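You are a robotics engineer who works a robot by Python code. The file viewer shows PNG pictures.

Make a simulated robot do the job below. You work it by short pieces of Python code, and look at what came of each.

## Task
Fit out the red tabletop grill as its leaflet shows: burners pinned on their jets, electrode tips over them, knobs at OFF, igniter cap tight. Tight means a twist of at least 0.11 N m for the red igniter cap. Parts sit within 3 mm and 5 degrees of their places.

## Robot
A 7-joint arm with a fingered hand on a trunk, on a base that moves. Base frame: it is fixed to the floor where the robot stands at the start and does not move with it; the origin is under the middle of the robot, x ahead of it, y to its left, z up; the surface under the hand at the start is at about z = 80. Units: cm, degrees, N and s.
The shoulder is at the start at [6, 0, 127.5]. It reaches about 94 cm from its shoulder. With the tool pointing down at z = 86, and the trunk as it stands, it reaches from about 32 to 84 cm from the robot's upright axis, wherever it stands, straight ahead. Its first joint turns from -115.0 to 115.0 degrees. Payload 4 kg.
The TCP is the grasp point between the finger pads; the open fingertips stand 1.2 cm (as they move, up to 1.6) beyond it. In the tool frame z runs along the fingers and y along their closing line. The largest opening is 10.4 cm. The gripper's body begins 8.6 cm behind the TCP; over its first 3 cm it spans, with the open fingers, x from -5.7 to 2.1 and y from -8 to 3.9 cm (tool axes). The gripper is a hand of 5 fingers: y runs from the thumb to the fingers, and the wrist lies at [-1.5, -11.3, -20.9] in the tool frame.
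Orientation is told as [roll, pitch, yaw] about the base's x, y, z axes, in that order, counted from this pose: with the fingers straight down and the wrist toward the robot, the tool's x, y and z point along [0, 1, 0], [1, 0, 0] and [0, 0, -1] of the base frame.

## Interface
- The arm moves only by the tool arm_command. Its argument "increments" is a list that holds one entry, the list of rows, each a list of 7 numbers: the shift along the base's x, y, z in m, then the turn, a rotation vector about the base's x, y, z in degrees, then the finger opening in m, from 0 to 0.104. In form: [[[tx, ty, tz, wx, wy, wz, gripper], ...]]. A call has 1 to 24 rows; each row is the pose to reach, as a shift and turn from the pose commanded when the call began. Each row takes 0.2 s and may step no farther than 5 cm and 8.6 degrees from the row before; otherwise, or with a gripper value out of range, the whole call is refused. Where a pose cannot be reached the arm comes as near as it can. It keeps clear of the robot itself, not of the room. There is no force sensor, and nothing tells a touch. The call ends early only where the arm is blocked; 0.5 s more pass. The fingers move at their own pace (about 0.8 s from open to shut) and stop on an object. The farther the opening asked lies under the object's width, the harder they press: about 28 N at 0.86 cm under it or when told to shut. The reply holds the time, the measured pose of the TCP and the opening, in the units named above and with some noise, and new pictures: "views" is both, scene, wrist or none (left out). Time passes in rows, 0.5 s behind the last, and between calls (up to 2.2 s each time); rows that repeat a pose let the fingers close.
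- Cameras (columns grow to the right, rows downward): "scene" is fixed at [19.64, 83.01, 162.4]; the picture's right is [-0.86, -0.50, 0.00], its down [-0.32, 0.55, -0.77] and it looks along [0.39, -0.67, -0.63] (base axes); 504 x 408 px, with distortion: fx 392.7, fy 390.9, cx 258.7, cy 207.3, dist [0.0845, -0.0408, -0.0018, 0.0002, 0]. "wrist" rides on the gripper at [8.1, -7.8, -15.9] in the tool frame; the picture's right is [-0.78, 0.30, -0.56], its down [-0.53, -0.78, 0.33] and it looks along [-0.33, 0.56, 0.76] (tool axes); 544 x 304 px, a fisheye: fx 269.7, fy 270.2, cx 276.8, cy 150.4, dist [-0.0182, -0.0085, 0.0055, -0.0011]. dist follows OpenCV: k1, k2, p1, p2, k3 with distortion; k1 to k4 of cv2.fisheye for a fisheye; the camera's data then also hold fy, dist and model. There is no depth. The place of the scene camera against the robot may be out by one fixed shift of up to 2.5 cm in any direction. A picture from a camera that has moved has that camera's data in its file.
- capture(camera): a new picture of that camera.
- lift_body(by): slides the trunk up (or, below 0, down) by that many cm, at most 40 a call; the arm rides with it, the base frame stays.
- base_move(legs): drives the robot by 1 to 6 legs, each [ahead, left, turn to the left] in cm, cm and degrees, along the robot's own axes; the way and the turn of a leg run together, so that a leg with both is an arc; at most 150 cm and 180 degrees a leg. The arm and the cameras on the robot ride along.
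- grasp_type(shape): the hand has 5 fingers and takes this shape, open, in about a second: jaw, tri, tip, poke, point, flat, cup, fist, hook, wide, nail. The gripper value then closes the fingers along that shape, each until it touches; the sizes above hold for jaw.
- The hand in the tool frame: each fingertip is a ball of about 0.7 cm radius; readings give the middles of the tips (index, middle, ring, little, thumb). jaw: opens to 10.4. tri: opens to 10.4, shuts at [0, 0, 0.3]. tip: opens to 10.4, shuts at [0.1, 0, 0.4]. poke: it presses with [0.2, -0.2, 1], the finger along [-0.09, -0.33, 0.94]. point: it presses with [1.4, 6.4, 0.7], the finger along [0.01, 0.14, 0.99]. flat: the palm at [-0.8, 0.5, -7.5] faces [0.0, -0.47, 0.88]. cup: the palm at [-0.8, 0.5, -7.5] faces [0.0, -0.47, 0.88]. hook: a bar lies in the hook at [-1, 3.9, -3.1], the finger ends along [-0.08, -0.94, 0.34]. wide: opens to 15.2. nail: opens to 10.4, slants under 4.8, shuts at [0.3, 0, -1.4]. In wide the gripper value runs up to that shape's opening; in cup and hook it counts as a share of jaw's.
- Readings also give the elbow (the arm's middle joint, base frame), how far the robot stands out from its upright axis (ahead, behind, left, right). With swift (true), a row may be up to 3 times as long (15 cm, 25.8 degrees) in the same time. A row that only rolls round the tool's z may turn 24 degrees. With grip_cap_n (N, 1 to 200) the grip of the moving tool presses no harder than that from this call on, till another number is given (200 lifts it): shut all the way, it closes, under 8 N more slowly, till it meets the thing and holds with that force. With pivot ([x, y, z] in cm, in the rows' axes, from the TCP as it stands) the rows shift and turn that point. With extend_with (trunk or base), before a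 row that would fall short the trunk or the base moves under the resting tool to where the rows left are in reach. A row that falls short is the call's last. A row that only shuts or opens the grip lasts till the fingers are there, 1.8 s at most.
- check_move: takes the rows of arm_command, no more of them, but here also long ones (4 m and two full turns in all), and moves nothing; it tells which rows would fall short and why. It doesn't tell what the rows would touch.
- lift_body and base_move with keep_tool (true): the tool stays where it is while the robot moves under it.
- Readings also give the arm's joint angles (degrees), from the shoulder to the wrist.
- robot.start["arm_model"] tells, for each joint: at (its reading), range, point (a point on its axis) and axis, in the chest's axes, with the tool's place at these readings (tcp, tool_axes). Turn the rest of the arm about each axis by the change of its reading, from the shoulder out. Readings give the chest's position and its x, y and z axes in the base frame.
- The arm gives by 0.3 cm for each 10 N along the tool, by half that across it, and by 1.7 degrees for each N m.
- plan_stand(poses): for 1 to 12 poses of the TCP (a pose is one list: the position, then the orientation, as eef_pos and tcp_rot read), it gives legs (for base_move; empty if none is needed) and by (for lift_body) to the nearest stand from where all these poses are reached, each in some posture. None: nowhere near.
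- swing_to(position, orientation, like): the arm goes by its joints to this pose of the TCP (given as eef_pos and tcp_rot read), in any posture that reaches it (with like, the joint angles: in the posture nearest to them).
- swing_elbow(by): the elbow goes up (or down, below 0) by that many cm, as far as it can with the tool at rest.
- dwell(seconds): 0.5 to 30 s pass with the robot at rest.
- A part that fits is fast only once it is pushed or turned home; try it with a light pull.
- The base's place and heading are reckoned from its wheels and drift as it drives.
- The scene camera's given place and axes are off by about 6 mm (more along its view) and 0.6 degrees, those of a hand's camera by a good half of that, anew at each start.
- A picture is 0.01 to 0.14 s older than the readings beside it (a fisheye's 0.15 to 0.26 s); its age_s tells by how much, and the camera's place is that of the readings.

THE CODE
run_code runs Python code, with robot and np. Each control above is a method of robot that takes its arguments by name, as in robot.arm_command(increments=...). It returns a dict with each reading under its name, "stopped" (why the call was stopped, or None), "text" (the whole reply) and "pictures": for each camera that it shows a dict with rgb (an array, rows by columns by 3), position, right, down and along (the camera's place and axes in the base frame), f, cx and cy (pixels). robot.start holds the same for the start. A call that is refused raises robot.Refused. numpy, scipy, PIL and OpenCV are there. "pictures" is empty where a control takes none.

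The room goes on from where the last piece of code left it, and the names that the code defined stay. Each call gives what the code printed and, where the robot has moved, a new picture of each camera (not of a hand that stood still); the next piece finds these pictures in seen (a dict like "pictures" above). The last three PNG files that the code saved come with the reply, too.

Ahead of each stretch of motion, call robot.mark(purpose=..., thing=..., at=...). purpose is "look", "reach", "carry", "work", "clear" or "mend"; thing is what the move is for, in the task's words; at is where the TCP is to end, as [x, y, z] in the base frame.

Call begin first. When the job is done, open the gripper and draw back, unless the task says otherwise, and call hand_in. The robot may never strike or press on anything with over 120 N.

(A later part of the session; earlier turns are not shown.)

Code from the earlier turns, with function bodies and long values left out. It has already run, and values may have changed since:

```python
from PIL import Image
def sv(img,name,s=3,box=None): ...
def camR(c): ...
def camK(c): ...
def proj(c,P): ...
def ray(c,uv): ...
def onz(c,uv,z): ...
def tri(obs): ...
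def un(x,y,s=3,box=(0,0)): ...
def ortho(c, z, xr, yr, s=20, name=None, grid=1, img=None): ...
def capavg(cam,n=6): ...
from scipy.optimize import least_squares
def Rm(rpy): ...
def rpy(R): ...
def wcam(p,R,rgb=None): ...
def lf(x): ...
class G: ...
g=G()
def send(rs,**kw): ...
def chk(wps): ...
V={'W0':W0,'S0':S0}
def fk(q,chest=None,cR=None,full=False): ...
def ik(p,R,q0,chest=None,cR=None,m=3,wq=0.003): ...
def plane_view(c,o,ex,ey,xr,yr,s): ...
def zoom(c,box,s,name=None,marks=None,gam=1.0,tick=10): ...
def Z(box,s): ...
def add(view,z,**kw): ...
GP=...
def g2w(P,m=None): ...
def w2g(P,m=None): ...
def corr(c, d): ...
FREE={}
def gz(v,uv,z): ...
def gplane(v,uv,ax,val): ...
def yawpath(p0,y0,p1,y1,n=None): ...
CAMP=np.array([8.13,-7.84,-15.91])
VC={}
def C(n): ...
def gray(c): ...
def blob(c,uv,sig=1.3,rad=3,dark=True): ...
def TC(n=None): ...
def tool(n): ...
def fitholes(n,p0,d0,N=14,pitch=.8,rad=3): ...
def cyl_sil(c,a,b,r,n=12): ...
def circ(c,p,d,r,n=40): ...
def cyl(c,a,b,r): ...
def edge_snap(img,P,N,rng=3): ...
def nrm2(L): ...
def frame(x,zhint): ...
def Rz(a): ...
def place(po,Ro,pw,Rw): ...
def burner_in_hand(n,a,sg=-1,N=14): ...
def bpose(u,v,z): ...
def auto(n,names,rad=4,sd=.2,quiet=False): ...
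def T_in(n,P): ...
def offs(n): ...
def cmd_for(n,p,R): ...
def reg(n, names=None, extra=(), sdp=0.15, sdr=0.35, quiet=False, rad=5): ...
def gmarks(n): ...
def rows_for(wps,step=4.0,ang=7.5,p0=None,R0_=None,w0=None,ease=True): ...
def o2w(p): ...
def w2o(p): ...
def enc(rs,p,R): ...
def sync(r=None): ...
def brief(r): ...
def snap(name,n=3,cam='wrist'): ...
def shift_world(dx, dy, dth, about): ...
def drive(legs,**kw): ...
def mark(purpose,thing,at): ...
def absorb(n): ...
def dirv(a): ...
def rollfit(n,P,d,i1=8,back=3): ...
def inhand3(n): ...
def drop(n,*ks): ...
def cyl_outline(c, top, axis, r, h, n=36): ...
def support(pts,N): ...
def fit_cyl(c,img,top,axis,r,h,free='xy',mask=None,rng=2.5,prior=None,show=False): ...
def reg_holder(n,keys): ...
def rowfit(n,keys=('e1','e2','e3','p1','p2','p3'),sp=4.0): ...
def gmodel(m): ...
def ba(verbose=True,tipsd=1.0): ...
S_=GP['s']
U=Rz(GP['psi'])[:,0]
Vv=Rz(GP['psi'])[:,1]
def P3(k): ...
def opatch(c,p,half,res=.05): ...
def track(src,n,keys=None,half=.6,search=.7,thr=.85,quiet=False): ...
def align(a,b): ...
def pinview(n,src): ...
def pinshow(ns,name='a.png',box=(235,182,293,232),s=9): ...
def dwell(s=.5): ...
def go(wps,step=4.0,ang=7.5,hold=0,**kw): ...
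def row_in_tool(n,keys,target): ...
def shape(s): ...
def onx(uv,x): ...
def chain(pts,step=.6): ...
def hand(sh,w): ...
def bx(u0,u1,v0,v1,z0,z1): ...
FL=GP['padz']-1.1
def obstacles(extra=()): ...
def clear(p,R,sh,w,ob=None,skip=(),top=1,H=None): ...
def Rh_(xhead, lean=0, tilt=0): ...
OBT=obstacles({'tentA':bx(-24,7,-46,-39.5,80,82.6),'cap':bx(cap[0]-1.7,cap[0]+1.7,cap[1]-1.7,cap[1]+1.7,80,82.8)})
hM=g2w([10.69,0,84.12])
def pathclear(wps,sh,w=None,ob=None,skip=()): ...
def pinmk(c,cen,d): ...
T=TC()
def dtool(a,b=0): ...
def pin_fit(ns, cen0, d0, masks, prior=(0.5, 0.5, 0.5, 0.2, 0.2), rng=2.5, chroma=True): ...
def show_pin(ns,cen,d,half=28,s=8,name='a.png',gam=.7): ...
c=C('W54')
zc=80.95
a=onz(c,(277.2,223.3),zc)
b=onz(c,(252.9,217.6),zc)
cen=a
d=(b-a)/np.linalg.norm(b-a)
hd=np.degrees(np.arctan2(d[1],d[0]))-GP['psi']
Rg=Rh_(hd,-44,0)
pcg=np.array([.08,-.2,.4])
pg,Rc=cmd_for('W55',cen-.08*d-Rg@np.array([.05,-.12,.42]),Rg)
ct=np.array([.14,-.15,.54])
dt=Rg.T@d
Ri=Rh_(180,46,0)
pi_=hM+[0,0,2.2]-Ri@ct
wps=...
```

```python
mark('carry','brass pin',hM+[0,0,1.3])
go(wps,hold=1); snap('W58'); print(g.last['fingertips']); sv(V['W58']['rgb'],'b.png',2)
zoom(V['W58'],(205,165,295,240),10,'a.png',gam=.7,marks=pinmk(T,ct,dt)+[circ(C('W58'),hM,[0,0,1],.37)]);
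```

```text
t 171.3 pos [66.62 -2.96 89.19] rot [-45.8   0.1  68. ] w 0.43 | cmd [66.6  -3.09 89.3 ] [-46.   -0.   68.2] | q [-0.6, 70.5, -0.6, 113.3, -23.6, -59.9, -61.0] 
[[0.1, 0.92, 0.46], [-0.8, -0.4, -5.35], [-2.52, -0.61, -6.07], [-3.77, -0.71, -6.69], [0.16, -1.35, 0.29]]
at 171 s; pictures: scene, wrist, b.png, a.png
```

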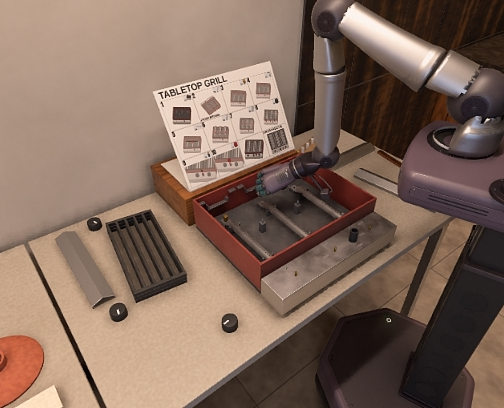

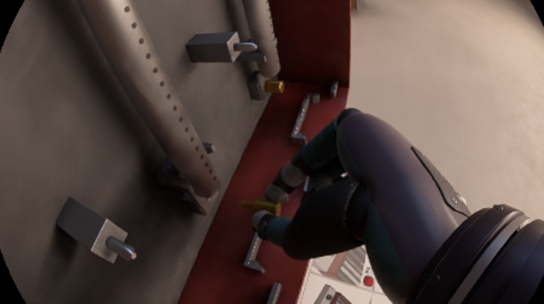

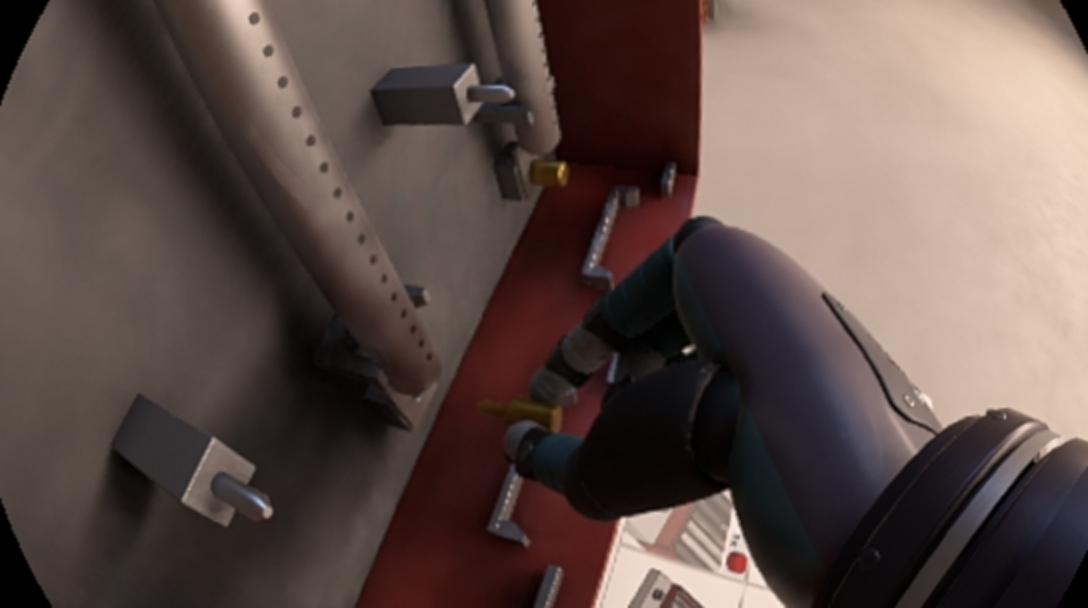

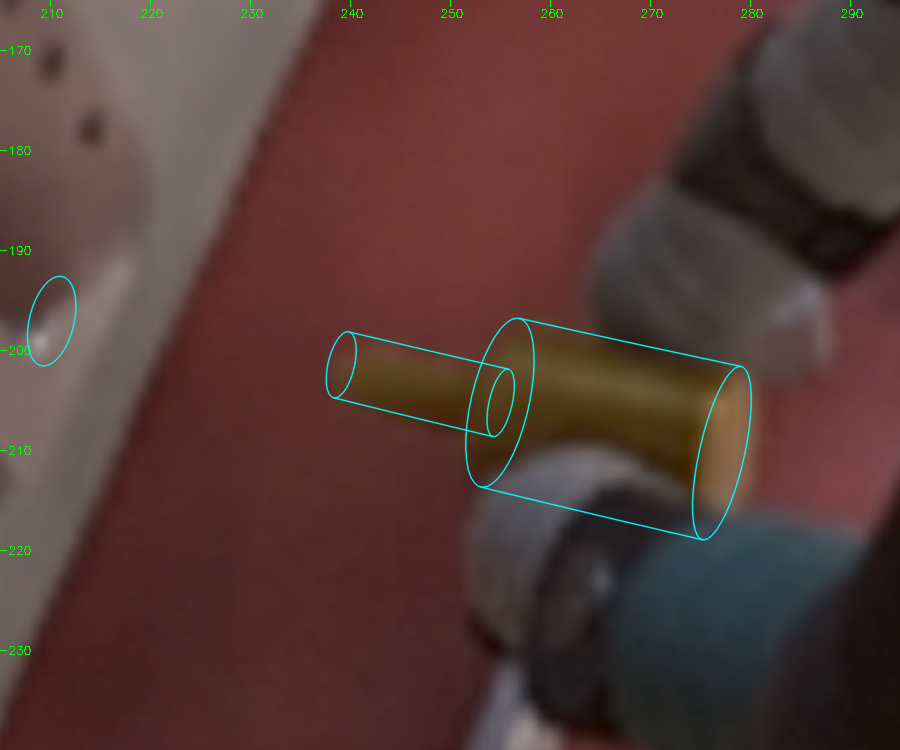

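```python
gm=gmodel(GP); print({k:np.round(v,2).tolist() for k,v in gm.items() if k[:3] in('peg','pad','rim') or k[:2]=='gB'}); print(list(FREE.keys()))
c=C('W58')
def boxmk(c,u0,u1,v0,v1,z0,z1):
    P=lambda z:g2w([[u0,v0,z],[u1,v0,z],[u1,v1,z],[u0,v1,z],[u0,v0,z]])
    def pl(a,b): return proj(c,a+(b-a)*np.linspace(0,1,12)[:,None])
    A,B=P(z0),P(z1); return [pl(A[i],A[i+1]) for i in range(4)]+[pl(B[i],B[i+1]) for i in range(4)]+[pl(A[i],B[i]) for i in range(4)]
mk=gmarks('W58')+cyl(c,g2w([10.69,S_,84.12]),g2w([10.69,S_,85.87]),.65)
for k in(1,-1): mk+=cyl(c,g2w([gm['pegL'][0],k*gm['pegL'][1],86.3]),g2w([gm['pegL'][0],k*gm['pegL'][1],87.7]),.25)
zoom(V['W58'],(170,10,360,150),6,'a.png',gam=.6,marks=mk);zoom(V['W58'],(40,160,300,304),4.5,'b.png',gam=.6,marks=mk);
```

```text
{'padL': [10.68, 13.98, 83.92], 'padM': [10.68, 0.0, 83.92], 'padR': [10.68, -13.98, 83.92], 'pegL': [1.49, 6.98, 87.66], 'rimBL': [16.05, 21.5, 92.51], 'rimFL': [-16.05, 21.5, 92.51], 'pegR': [1.49, -6.98, 87.66], 'rimBR': [16.05, -21.5, 92.51], 'rimFR': [-16.05, -21.5, 92.51], 'gBL0': [14.31, 20.57, 90.91], 'gBL1': [14.31, 18.3, 90.91], 'gBL2': [14.31, 9.67, 90.91], 'gBL3': [14.31, 7.39, 90.91], 'gBM0': [14.31, 6.59, 90.91], 'gBM1': [14.31, 4.32, 90.91], 'gBM2': [14.31, -4.32, 90.91], 'gBM3': [14.31, -6.59, 90.91], 'gBR0': [14.31, -7.39, 90.91], 'gBR1': [14.31, -9.67, 90.91], 'gBR2': [14.31, -18.3, 90.91], 'gBR3': [14.31, -20.57, 90.91]}
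['b1hole', 'grBR', 'grFL', 'grFR', 'lfBL', 'lfBR', 'lfTL', 'lfTR', 'bat', 'bh1', 'bh13', 'bh7', 'cap', 'e1', 'e2', 'e3', 'hFR', 'hNR', 'p1', 'p2', 'p3', 'tAf', 'tAn', 'tAr', 'tBn', 'tBn2', 'tBr', 'tBr2', 'tabC']
at 171 s; pictures: a.png, b.png
```

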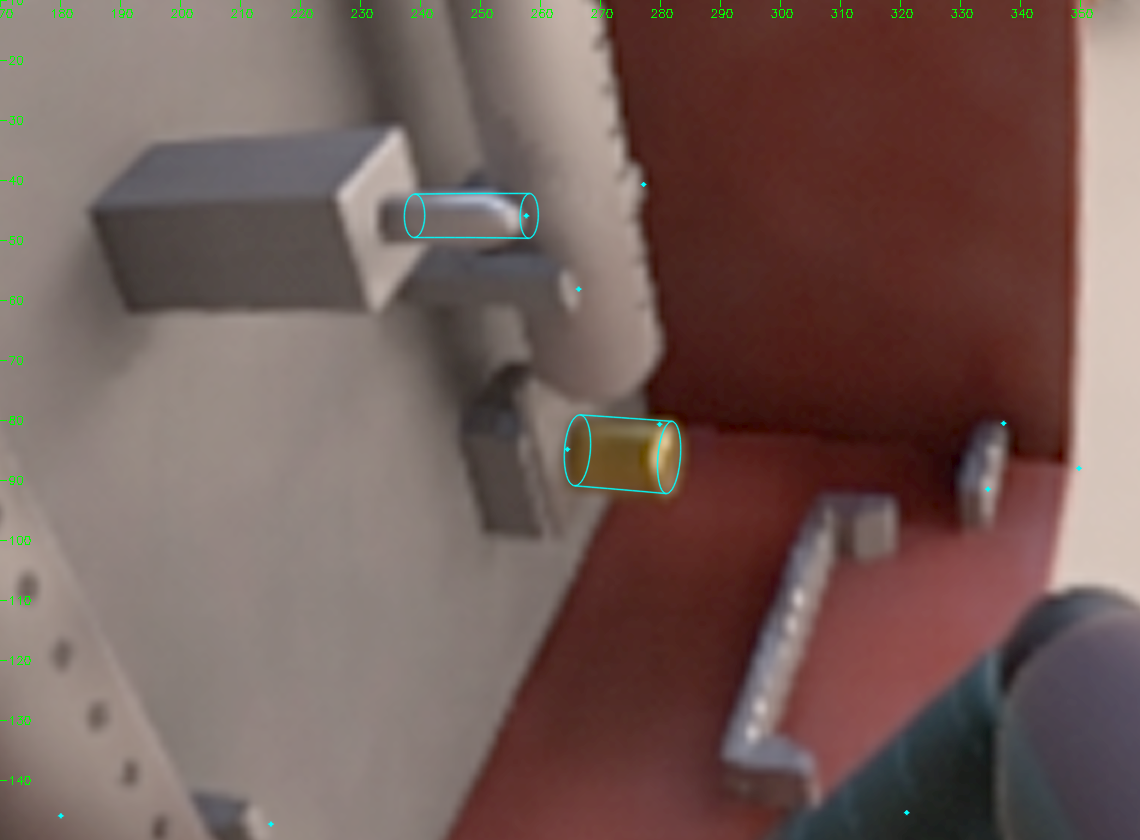

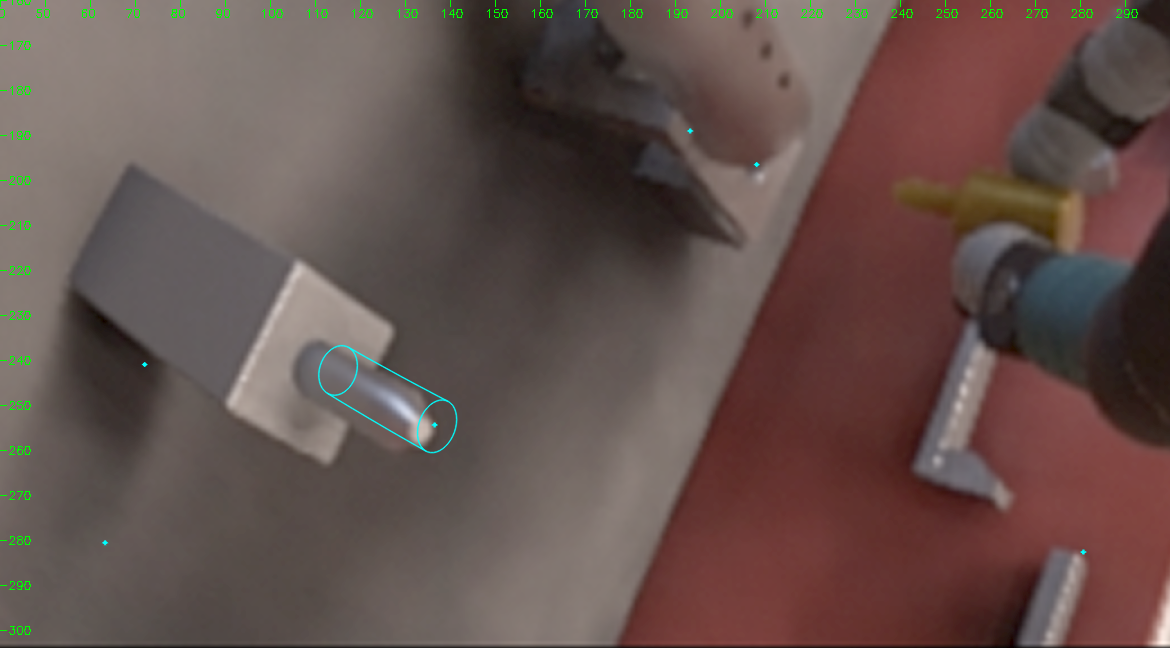

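```python
def addnear(n,pts,sd=.5):
    gm=gmodel(GP); ks=list(gm); U=proj(C(n),g2w(np.array([gm[k] for k in ks])))
    for p in pts:
        i=np.linalg.norm(U-p[:2],axis=1).argmin(); add(n,lambda x,y:(x,y),**{ks[i]:(p[0],p[1],p[2] if len(p)>2 else sd)})
addnear('W58',[(255.8,46.3),(133.8,255.5),(335.8,81.0,.8),(264.5,58.5),(212.5,147.0),(280,283,.8),(347.8,87.5,1.)])
reg('W58')
ct=np.array([.09,-.2,.5]); dt=np.array([.70,-.05,.71]); dt/=np.linalg.norm(dt)
zoom(V['W58'],(228,178,288,232),10,'b.png',gam=.55,marks=pinmk(T,ct,dt))
Ri=Rh_(196,46,0); Ri=align(Ri@dt,[0,0,-1])@Ri; print(rpy(Ri))
pt=hM+[0,0,.65]-Ri@(ct+2.2*dt); print(clear(pt-[0,0,1.95],Ri,'tip',1.1,OBT,top=5))
p_,R_=cmd_for('W58',pt,Ri); go([(p_,R_,None,1.2)],hold=1); snap('W59'); VC['W59']=VC['W58'].copy(); print(g.last['fingertips'])
sv(V['W59']['rgb'],'c.png',2)
zoom(V['W59'],(205,165,295,240),10,'a.png',gam=.55,marks=pinmk(T,ct,dt)+[circ(C('W59'),hM,[0,0,1],.37)]);
```

```text
W58 reg [ 0.05 -0.01  0.05  0.05  0.25  0.08] res {'pegL': [-0.2, -0.3], 'pegR': [0.1, -0.2], 'gBL0': [-0.1, -0.4], 'rLr': [0.0, -0.2], 'rMl': [0.5, 0.7], 'gBM2': [-0.9, 0.2], 'rimBL': [0.5, 0.6]} offs [-0.05 -0.31 -0.16] [-0.03  0.    0.04]
[-44.594  -2.871  84.134]
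[(('index', 'burnM'), 0.28), (('index', 'padM'), 0.32), (('thumb', 'padM'), 0.34), (('thumb', 'burnM'), 0.97), (('index', 'crM6'), 1.42)]
t 172.7 pos [66.41 -3.33 87.26] rot [-44.8  -2.6  84.2] w 0.42 | cmd [66.49 -3.44 87.23] [-44.6  -2.8  84.2] | q [4.8, 74.5, -5.0, 106.2, -50.2, -61.6, -53.6] 
[[0.1, 0.92, 0.46], [-0.91, -0.39, -5.28], [-2.47, -0.65, -6.13], [-3.61, -0.7, -6.64], [0.08, -1.37, 0.33]]
at 173 s; pictures: scene, wrist, b.png, c.png, a.png
```

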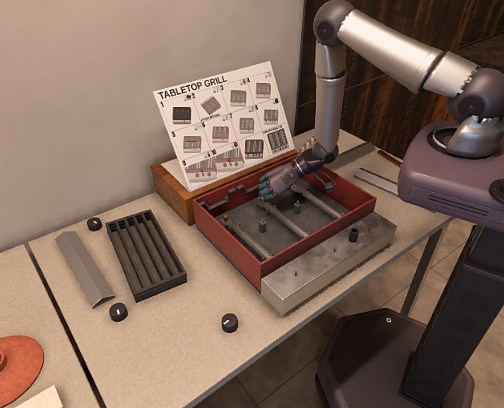

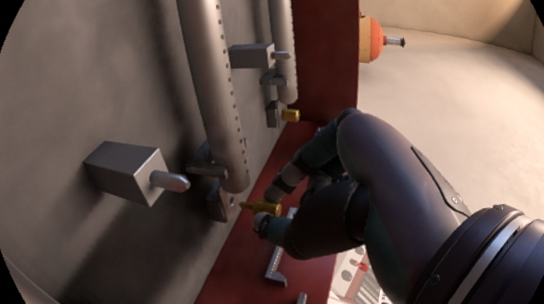

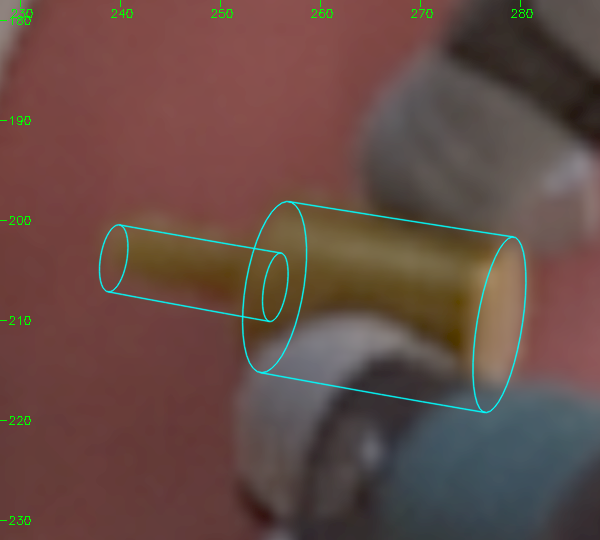

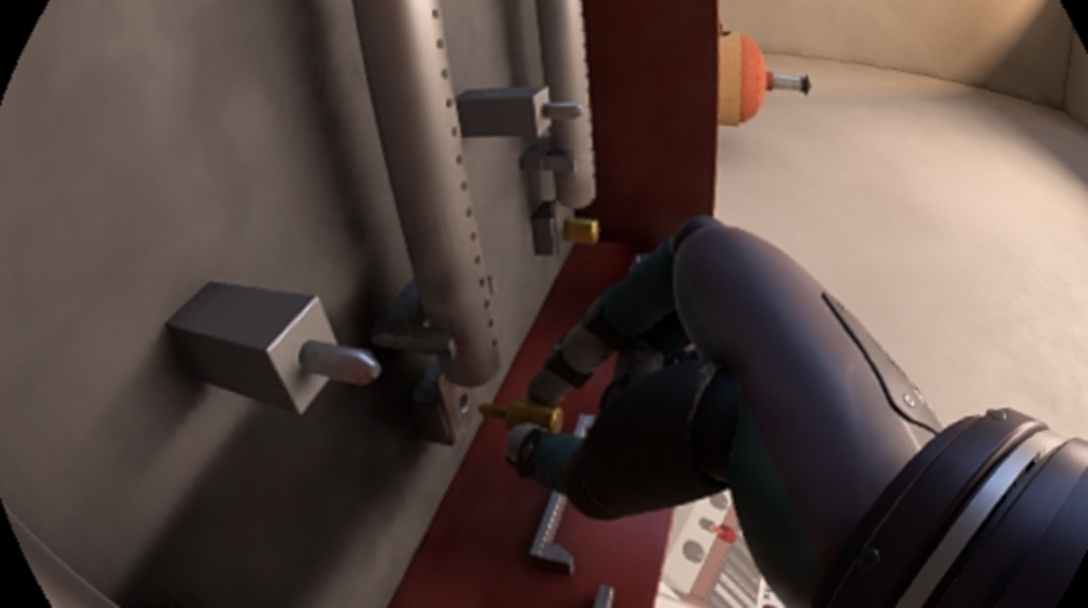

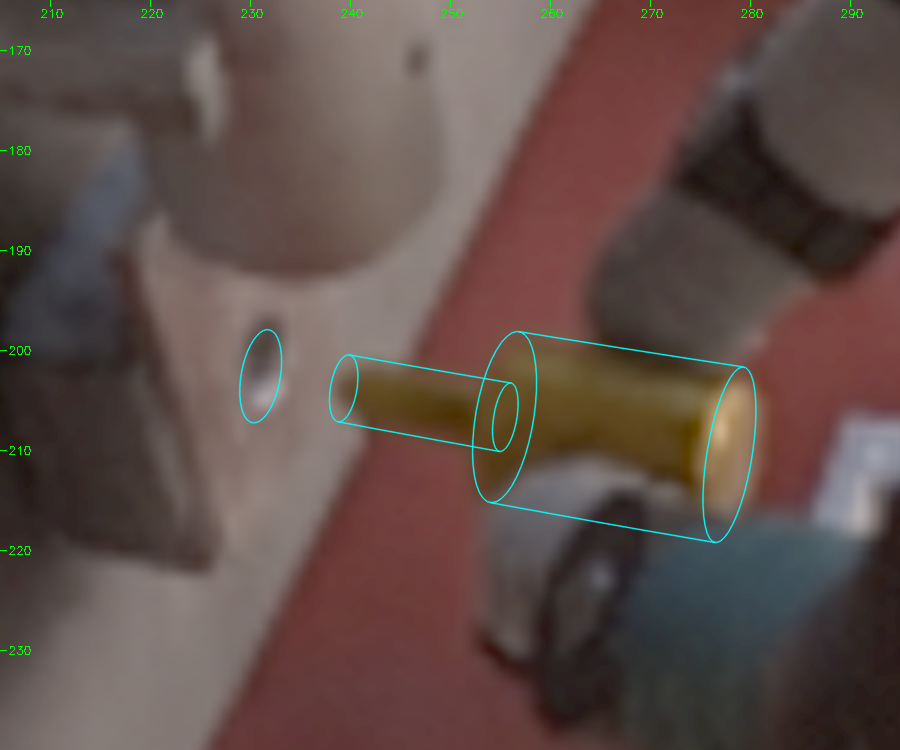

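```python
addnear('W59',[(290.3,55.3),(189.2,184.6),(225.5,173.5)])
reg('W59',extra=[(g2w([10.68,S_,85.87]),(297.0,115.3))])
tip=ct+2.2*dt; p,R=tool('W59'); print('tip in grill',w2g(p+R@tip),'tab hole',gz('W59',(231.6,201.3),84.12))
tgt=g2w([10.58,0.0,84.12]); dxy=(tgt-(p+R@tip))*[1,1,0]; print(dxy)
go([(g.p+dxy+[0,0,-.3],None,None,.4),(g.p+dxy+[0,0,-.95],None,None,.3)],hold=1); snap('W60'); VC['W60']=VC['W59'].copy(); print(g.last['fingertips'])
zoom(V['W60'],(205,165,295,240),10,'a.png',gam=.55,marks=pinmk(T,ct,dt)+[circ(C('W60'),hM,[0,0,1],.37)]);
```

```text
W59 reg [ 0.14 -0.29  0.16 -0.75 -0.11  0.16] res {'pegL': [0.6, 0.3], 'pegR': [-0.3, -0.6], 'rMr': [1.1, 0.8], 3: [-1.0, -0.1]} offs [ 0.1  -0.32 -0.24] [0.34 0.16 0.74]
tip in grill [10.555 -0.066 84.847] tab hole [10.592  0.059 84.12 ]
[ 0.048  0.052 -0.   ]
t 174.5 pos [66.45 -3.38 86.38] rot [-44.8  -2.6  84.2] w 0.0 | cmd [66.54 -3.39 86.28] [-44.6  -2.8  84.2] | q [4.8, 76.1, -4.9, 104.9, -50.0, -61.7, -53.9] 
[[0.04, 0.54, 0.47], [-0.9, -0.41, -4.68], [-2.47, -0.76, -5.51], [-3.71, -0.84, -6.19], [0.04, -0.73, 0.35]]
at 175 s; pictures: scene, wrist, a.png
```

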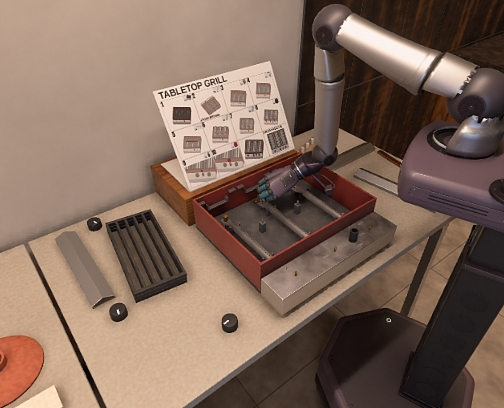

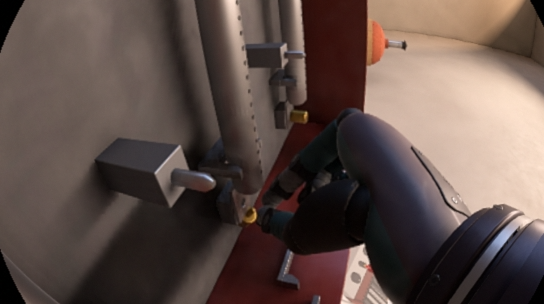

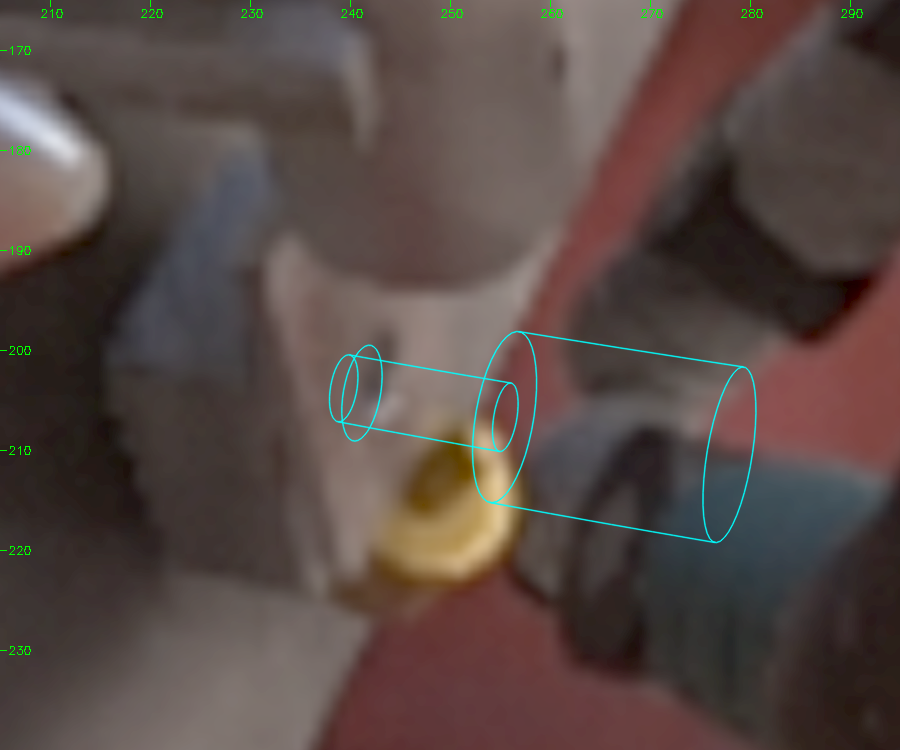

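```python
snap('W61'); VC['W61']=VC['W59'].copy(); snap('S61',cam='scene',n=5)
zoom(V['W61'],(215,180,285,240),13,'a.png',gam=.55)
u=proj(C('S61'),hM); zoom(V['S61'],(u[0]-25,u[1]-20,u[0]+25,u[1]+20),18,'b.png',gam=.6,marks=[u]);
```

```text
at 175 s; pictures: a.png, b.png
```

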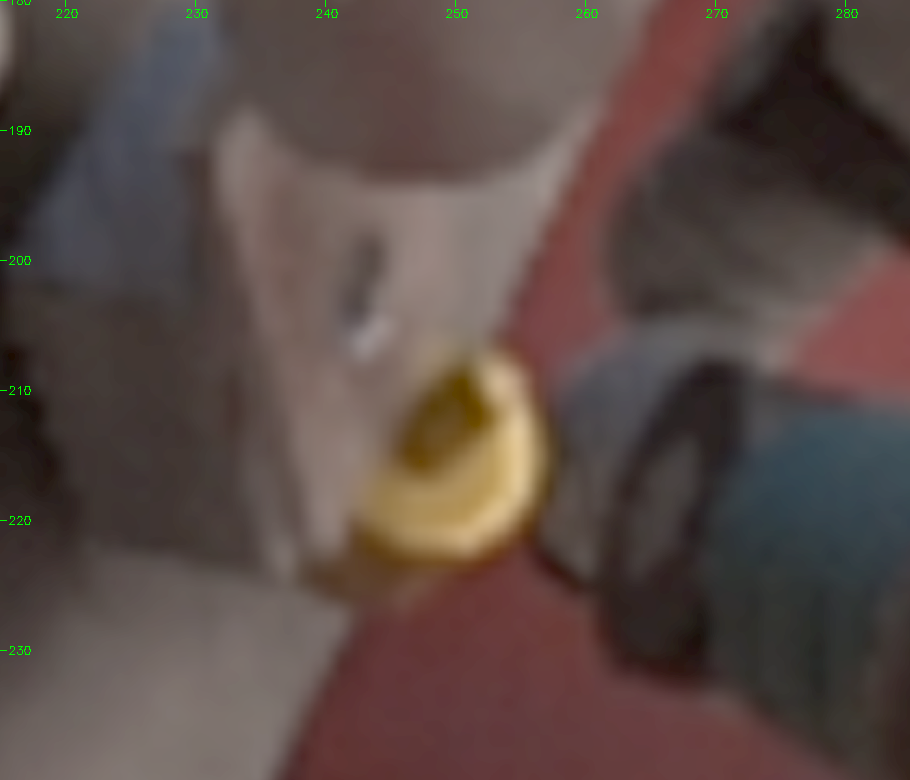

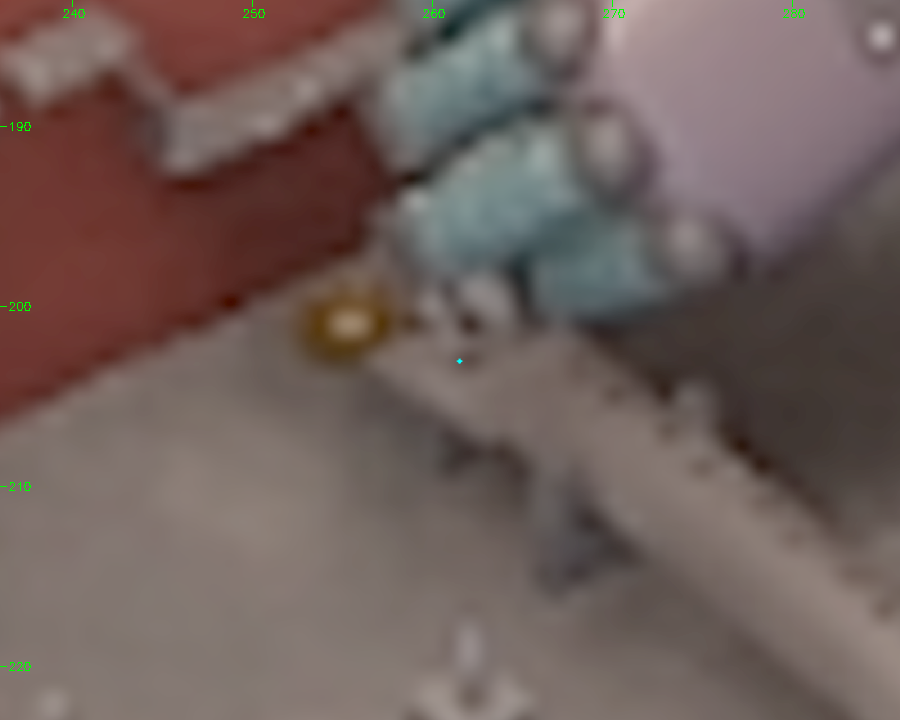

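```python
c=C('W61')
def pose_from(x):
    az,el=np.radians(x[2]),np.radians(x[3]); dg=np.array([np.cos(el)*np.cos(az),np.cos(el)*np.sin(az),np.sin(el)])
    z=FL+.875*np.sin(el)+.65*np.cos(el); cg=np.array([x[0],x[1],z]); return g2w(cg),g2w(cg+dg)-g2w(cg)
def f(x):
    cn,dd=pose_from(x)
    return np.r_[(proj(c,cn+.875*dd)-[249.5,214.8])/.5,(proj(c,cn-.875*dd)-[243.5,220.5])/1.5,(proj(c,cn+1.95*dd)-[252.5,210.3])/1.5,(proj(C('S61'),cn)-[255.3,201])/.7]
r=least_squares(f,[12.5,0,190,40]); print(r.x,r.fun.round(1)); cen,d=pose_from(r.x); print(w2g(cen))
zoom(V['W61'],(215,180,285,240),13,'a.png',gam=.55,marks=pinmk(c,cen,d));
```

```text
[ 13.181   0.668 192.982  31.667] [-0.3 -0.2  0.1  0.1  0.5  0.2 -0.2 -0.4]
[13.181  0.668 83.834]
at 175 s; pictures: a.png
```

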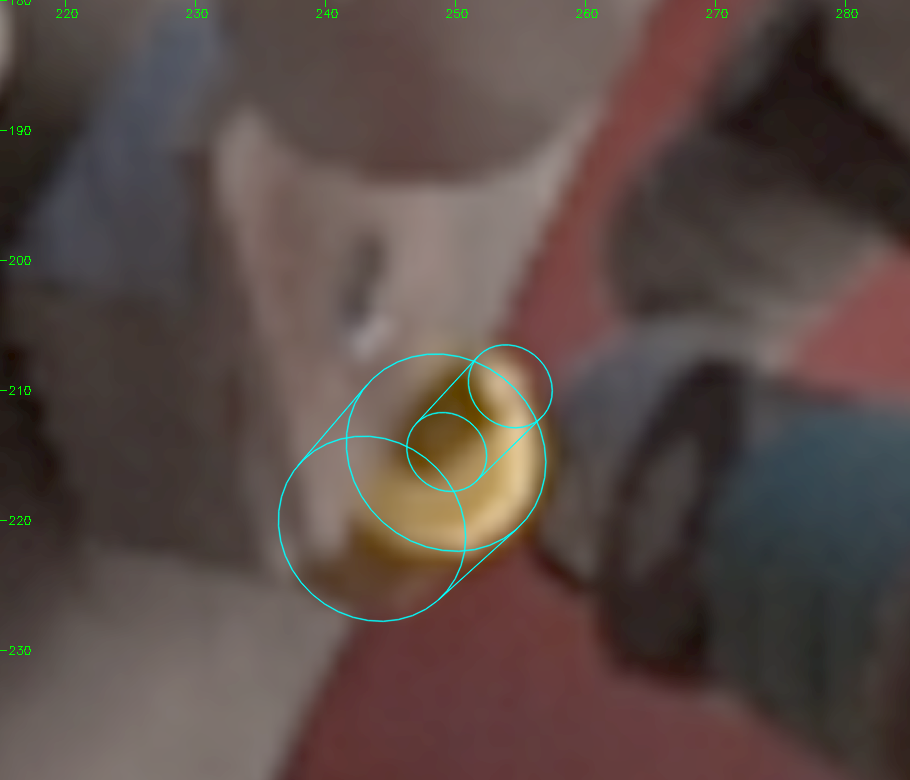

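```python
pcg=np.array([.08,-.15,.42])
for xh in(183,193,203):
    for ln in(15,20,25,30,35,40):
        R=Rh_(xh,ln,0); p=cen-R@pcg
        print(xh,ln,clear(p,R,'tip',2.6,OBT,top=4,skip=('floor',)),min(round(clear(p+[0,0,h]-np.r_[U[:2],0]*h*.4,R,'tip',2.6,OBT,skip=('floor',))[0],2) for h in(1,2,3,4)))
```

```text
183 15 [(('little', 'back'), -1.15), (('ring', 'tpBM0'), -1.08), (('ring', 'tlBM'), -0.05), (('palm', 'back'), -0.02)] -0.86
183 20 [(('ring', 'tpBM0'), -0.75), (('little', 'back'), -0.71), (('ring', 'tlBM'), 0.07), (('ring', 'glBM0'), 0.2)] -0.31
183 25 [(('ring', 'tpBM0'), -0.31), (('little', 'back'), -0.14), (('ring', 'tlBM'), 0.29), (('ring', 'glBM0'), 0.51)] 0.26
183 30 [(('ring', 'tpBM0'), 0.14), (('little', 'back'), 0.44), (('thumb', 'padM'), 0.47), (('ring', 'tlBM'), 0.59)] 0.62
183 35 [(('thumb', 'padM'), 0.39), (('ring', 'tpBM0'), 0.58), (('little', 'tpBM0'), 0.9), (('ring', 'tlBM'), 0.93)] 0.6
183 40 [(('thumb', 'padM'), 0.3), (('ring', 'tpBM0'), 1.03), (('little', 'tpBM0'), 1.22), (('little', 'glBM0'), 1.25)] 0.59
193 15 [(('little', 'back'), -0.88), (('ring', 'tpBM0'), -0.74), (('ring', 'tlBM'), -0.03), (('ring', 'glBM0'), 0.03)] -0.48
193 20 [(('little', 'back'), -0.36), (('ring', 'tpBM0'), -0.31), (('ring', 'tlBM'), 0.15), (('little', 'tpBM0'), 0.3)] 0.04
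193 25 [(('ring', 'tpBM0'), 0.14), (('little', 'back'), 0.17), (('ring', 'tlBM'), 0.38), (('little', 'tpBM0'), 0.5)] 0.57
193 30 [(('ring', 'tpBM0'), 0.58), (('ring', 'tlBM'), 0.67), (('little', 'glBM0'), 0.7), (('little', 'back'), 0.71)] 0.87
193 35 [(('thumb', 'padM'), 0.73), (('ring', 'tlBM'), 1.01), (('ring', 'tpBM0'), 1.03), (('little', 'tpBM0'), 1.04)] 0.86
193 40 [(('thumb', 'padM'), 0.65), (('index', 'padM'), 1.09), (('thumb', 'back'), 1.28), (('ring', 'tlBM'), 1.35)] 0.84
203 15 [(('little', 'back'), -0.75), (('ring', 'tpBM0'), -0.31), (('thumb', 'tlBM'), -0.29), (('thumb', 'tpBM1'), -0.24)] -0.35
203 20 [(('little', 'back'), -0.26), (('thumb', 'tlBM'), 0.01), (('thumb', 'tpBM1'), 0.08), (('ring', 'tpBM0'), 0.11)] 0.14
203 25 [(('little', 'back'), 0.24), (('thumb', 'tlBM'), 0.29), (('thumb', 'tpBM1'), 0.33), (('little', 'glBM0'), 0.36)] 0.46
203 30 [(('thumb', 'tlBM'), 0.57), (('thumb', 'tpBM1'), 0.6), (('ring', 'tlBM'), 0.72), (('little', 'back'), 0.75)] 0.66
203 35 [(('thumb', 'tlBM'), 0.84), (('index', 'padM'), 0.85), (('thumb', 'tpBM1'), 0.87), (('thumb', 'back'), 0.96)] 0.85
203 40 [(('index', 'padM'), 0.85), (('thumb', 'back'), 0.97), (('thumb', 'padM'), 1.0), (('thumb', 'tlBM'), 1.12)] 0.93
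at 175 s; pictures: none, as the robot has not moved
```

```python
U3=np.r_[U[:2],0]; V3=np.r_[Vv[:2],0]; Z3=np.array([0,0,1.])
Rg=Rh_(193,30,0); pg,Rc=cmd_for('W61',cen-Rg@pcg,Rg)
wps=[(g.p+[0,0,.5],None,2.0,1),(pg+1.9*Z3-.6*U3,Rc,2.8,1.5)]
pathclear(wps,'tip')
mark('mend','brass pin',pg)
go(wps,hold=1); snap('W62'); VC['W62']=VC['W59'].copy(); sv(V['W62']['rgb'],'b.png',2); show_pin(['W62'],cen,d,half=40,s=11,gam=.55)
```

```text
min clear 0.87 ('index', 'burnM') row 0 of 8
t 176.5 pos [68.64 -3.46 85.94] rot [-30.   -0.1  81.9] w 2.93 | cmd [68.63 -3.56 85.86] [-29.7  -0.3  81.9] | q [3.2, 71.9, -4.9, 98.0, -63.7, -45.0, -28.4]
at 177 s; pictures: scene, wrist, b.png, a.png
```

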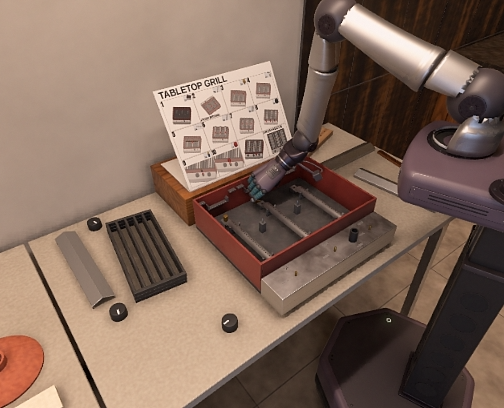

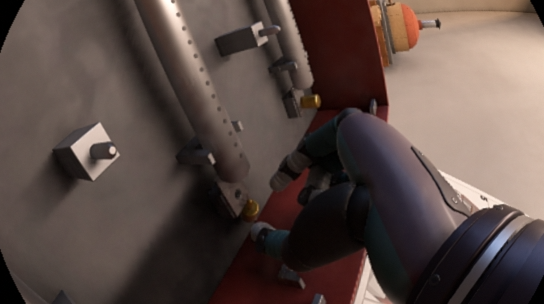

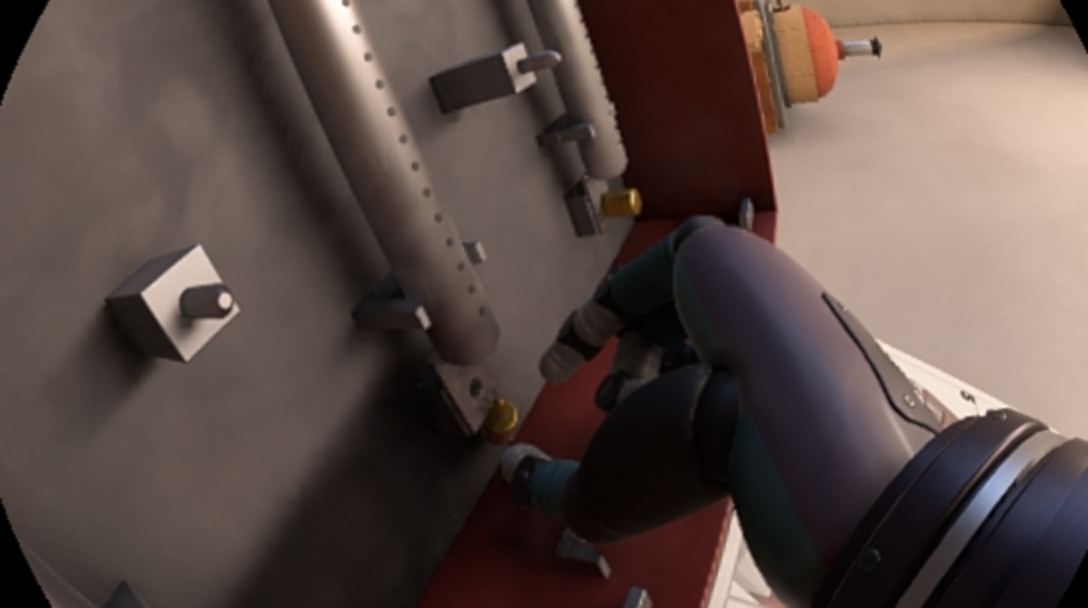

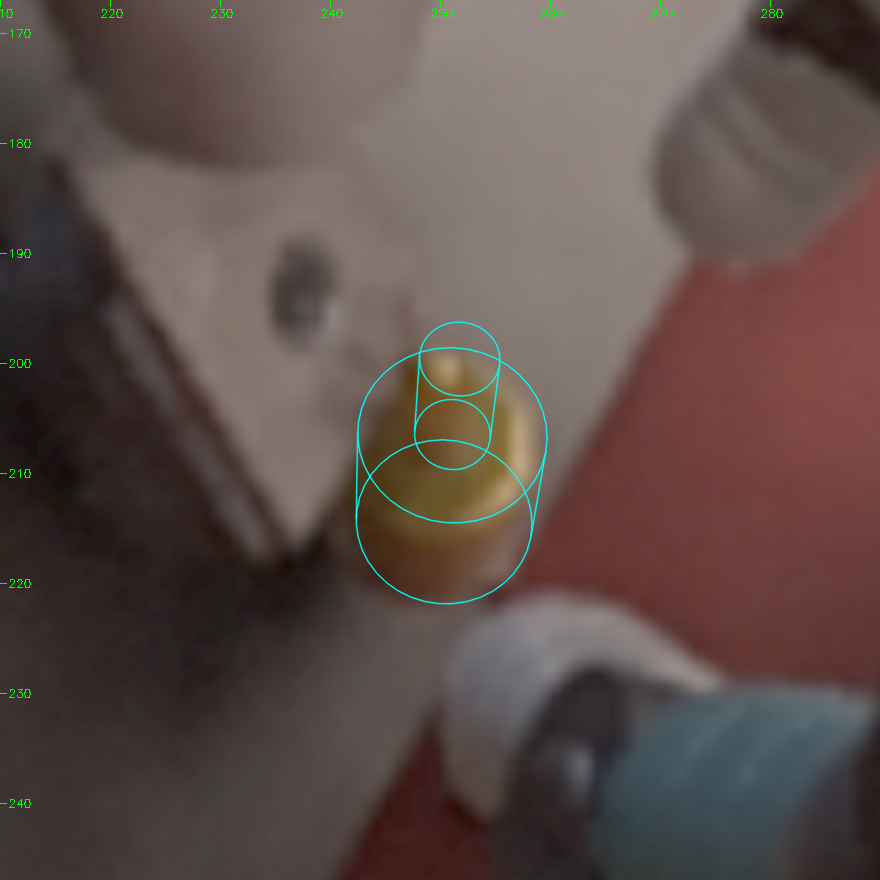

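```python
tabM=g2w([10.56,0.03,84.12]); pinL=g2w([10.68,S_,85.87])
addnear('W62',[(279.3,28.3),(112.3,150.3),(212.5,159),(237.5,126)]); reg('W62',extra=[(pinL,(317.3,100.6)),(tabM,(238,193.6))])
addnear('W61',[(213.5,183.5),(241.3,173.5),(303.5,55.3)],.8); reg('W61',extra=[(tabM,(243,202.7))])
def f(x):
    cn,dd=pose_from(x); cn=cn+[0,0,x[4]]; c=C('W61'); c2=C('W62')
    return np.r_[(proj(c,cn+.875*dd)-[249.6,214.8])/.5,(proj(c,cn-.875*dd)-[243.5,220.5])/1.5,(proj(c,cn+1.95*dd)-[252.5,210.3])/1.5,
      (proj(c2,cn+.875*dd)-[250.4,208.0])/.5,(proj(c2,cn-.875*dd)-[249,214.3])/1,(proj(c2,cn+1.95*dd)-[250,201.5])/1,(proj(C('S61'),cn)-[255.3,201])/.7,x[4]/.08]
r=least_squares(f,[12.5,0,190,40,0]); print(r.x,r.fun.round(1)); cen,d=pose_from(r.x); cen[2]+=r.x[4]; print(w2g(cen)); xh_p=r.x[2]
show_pin(['W61','W62'],cen,d,half=24,s=11,gam=.55)
```

```text
W62 reg [ 0.11 -0.24  0.07 -0.23 -0.42 -0.14] res {'pegL': [-0.2, -0.1], 'pegR': [0.2, -0.2], 'rMr': [-0.7, -0.1], 'rMl': [3.1, -0.0], 4: [-0.3, -0.2], 5: [-0.1, 0.7]} offs [ 0.08 -0.34 -0.09] [ 0.68  0.18 -0.04]
W61 reg [ 0.03 -0.11 -0.02 -0.17 -0.15  0.16] res {'pegR': [0.2, -0.5], 'rMr': [0.1, 1.1], 'pegL': [0.3, -0.2], 3: [-0.2, -0.0]} offs [ 0.06 -0.22 -0.2 ] [0.22 0.09 0.15]
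[ 12.965   0.505 194.797  31.643  -0.028] [-0.3 -0.3  0.2 -0.1  0.5  0.3 -0.3 -0.7  0.8  0.8  0.6  0.9  0.9 -0.1 -0.4]
[12.965  0.505 83.805]
at 177 s; pictures: a.png
```

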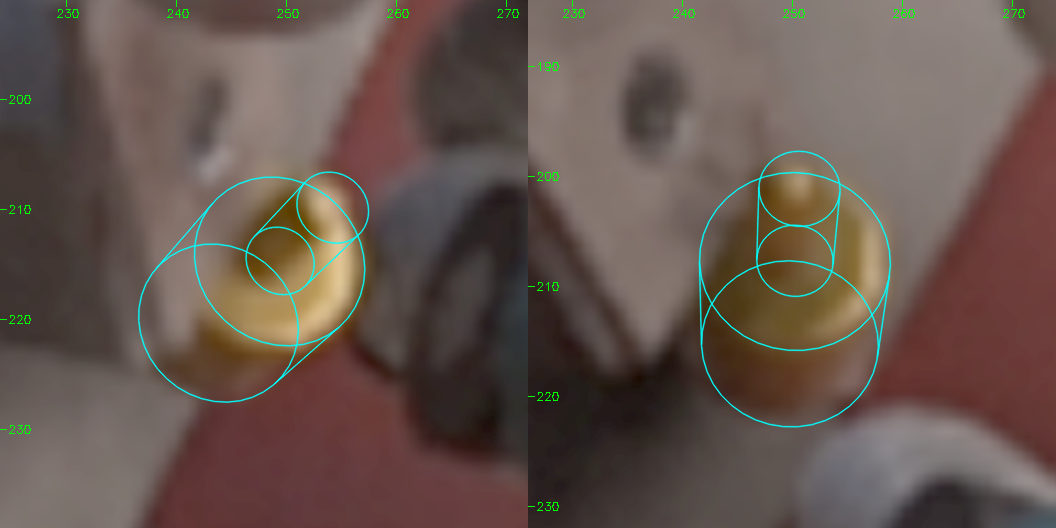

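```python
Rg=Rh_(195,30,0); pg,Rc=cmd_for('W62',cen-.1*d-Rg@pcg,Rg)
wps=[(pg+.6*Z3,Rc,2.4,1),(pg,None,2.4,.5)]
pathclear(wps,'tip',skip=('floor',))
go(wps,hold=1); snap('W63'); VC['W63']=VC['W62'].copy(); ft=np.array(g.last['fingertips']); print(ft[[0,4]],T_in('W63',cen))
dt=Rg.T@d
zoom(V['W63'],(230,175,300,240),13,'a.png',gam=.55,marks=pinmk(T,pcg+.1*dt,dt)+[circ(T,ft[i],ft[i]-CAMP,.7) for i in(0,4)]);
```

```text
min clear 0.5 ('ring', 'tlBM') row 4 of 5
t 177.9 pos [69.21 -3.97 84.16] rot [-29.6  -0.4  83.1] w 2.32 | cmd [69.15 -3.9  84.06] [-29.7  -0.7  83.1] | q [4.1, 75.1, -5.1, 94.1, -66.6, -45.6, -26.6] 
[[ 0.1   1.86  0.37]
 [ 0.02 -2.02  0.36]] [-0.002 -0.007  0.407]
at 178 s; pictures: scene, wrist, a.png
```

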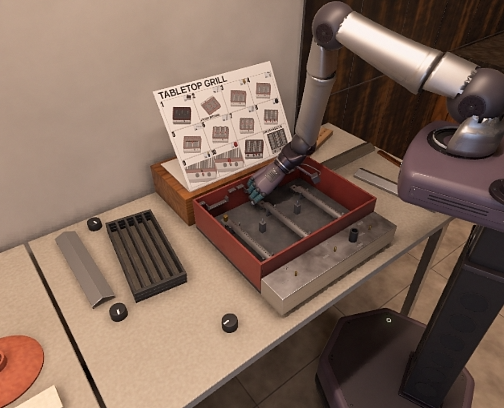

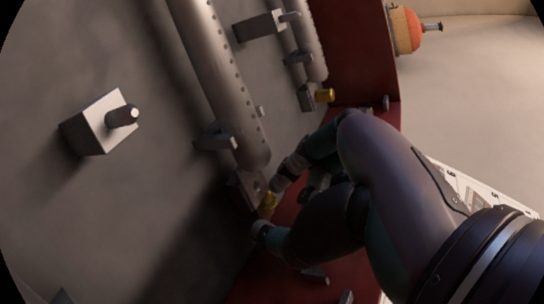

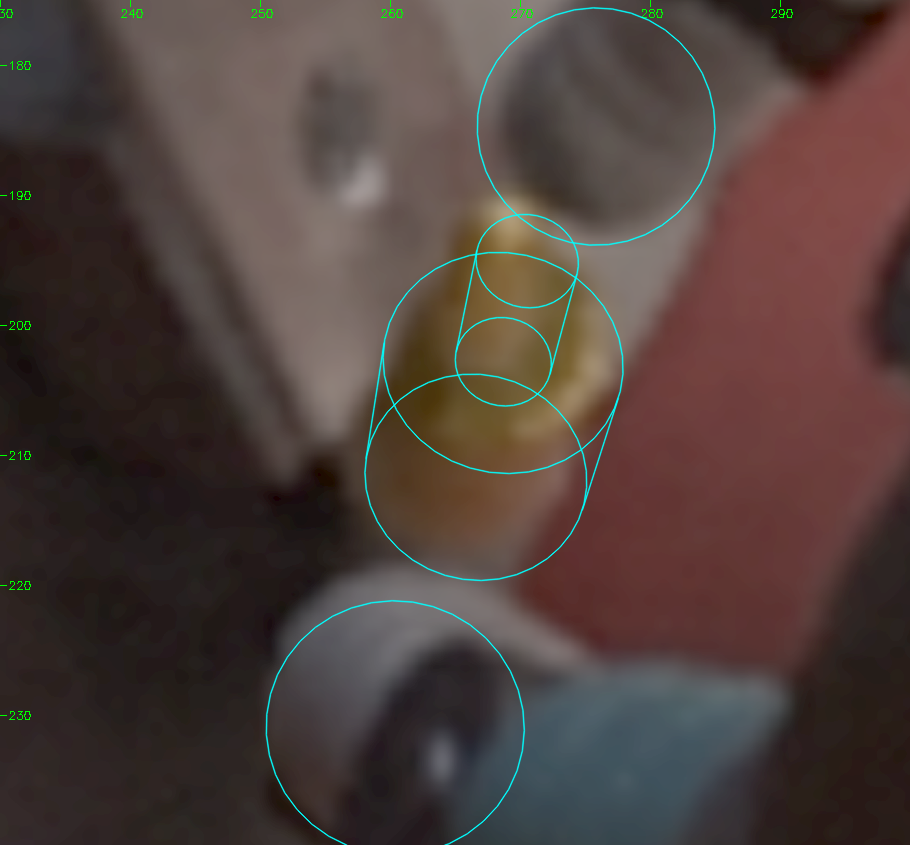

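```python
go([(g.p+g.R@np.array([.88,0,.47])*.17+g.R@np.array([0,.1,0]),None,2.0,.3)])
go([(None,None,0)],grip_cap_n=5); snap('W64'); ft=np.array(g.last['fingertips']); print(ft[[0,4]])
zoom(V['W64'],(230,175,300,240),13,'a.png',gam=.55,marks=pinmk(T,pcg+.1*dt,dt)+[circ(T,ft[i],ft[i]-CAMP,.7) for i in(0,4)]);
```

```text
t 178.9 pos [69.07 -3.87 83.84] rot [-29.6  -0.4  83.1] w 1.89 | cmd [69.07 -3.79 83.92] [-29.7  -0.7  83.1] | q [4.0, 75.4, -5.0, 94.1, -66.3, -45.6, -27.0] 
t 180.2 pos [69.06 -3.9  83.8 ] rot [-29.6  -0.4  83.1] w 0.47 | cmd [69.07 -3.79 83.92] [-29.7  -0.7  83.1] | q [4.0, 75.4, -5.0, 94.0, -66.2, -45.6, -27.0] 
[[ 0.12  1.12  0.46]
 [ 0.03 -1.4   0.34]]
at 180 s; pictures: scene, wrist, a.png
```

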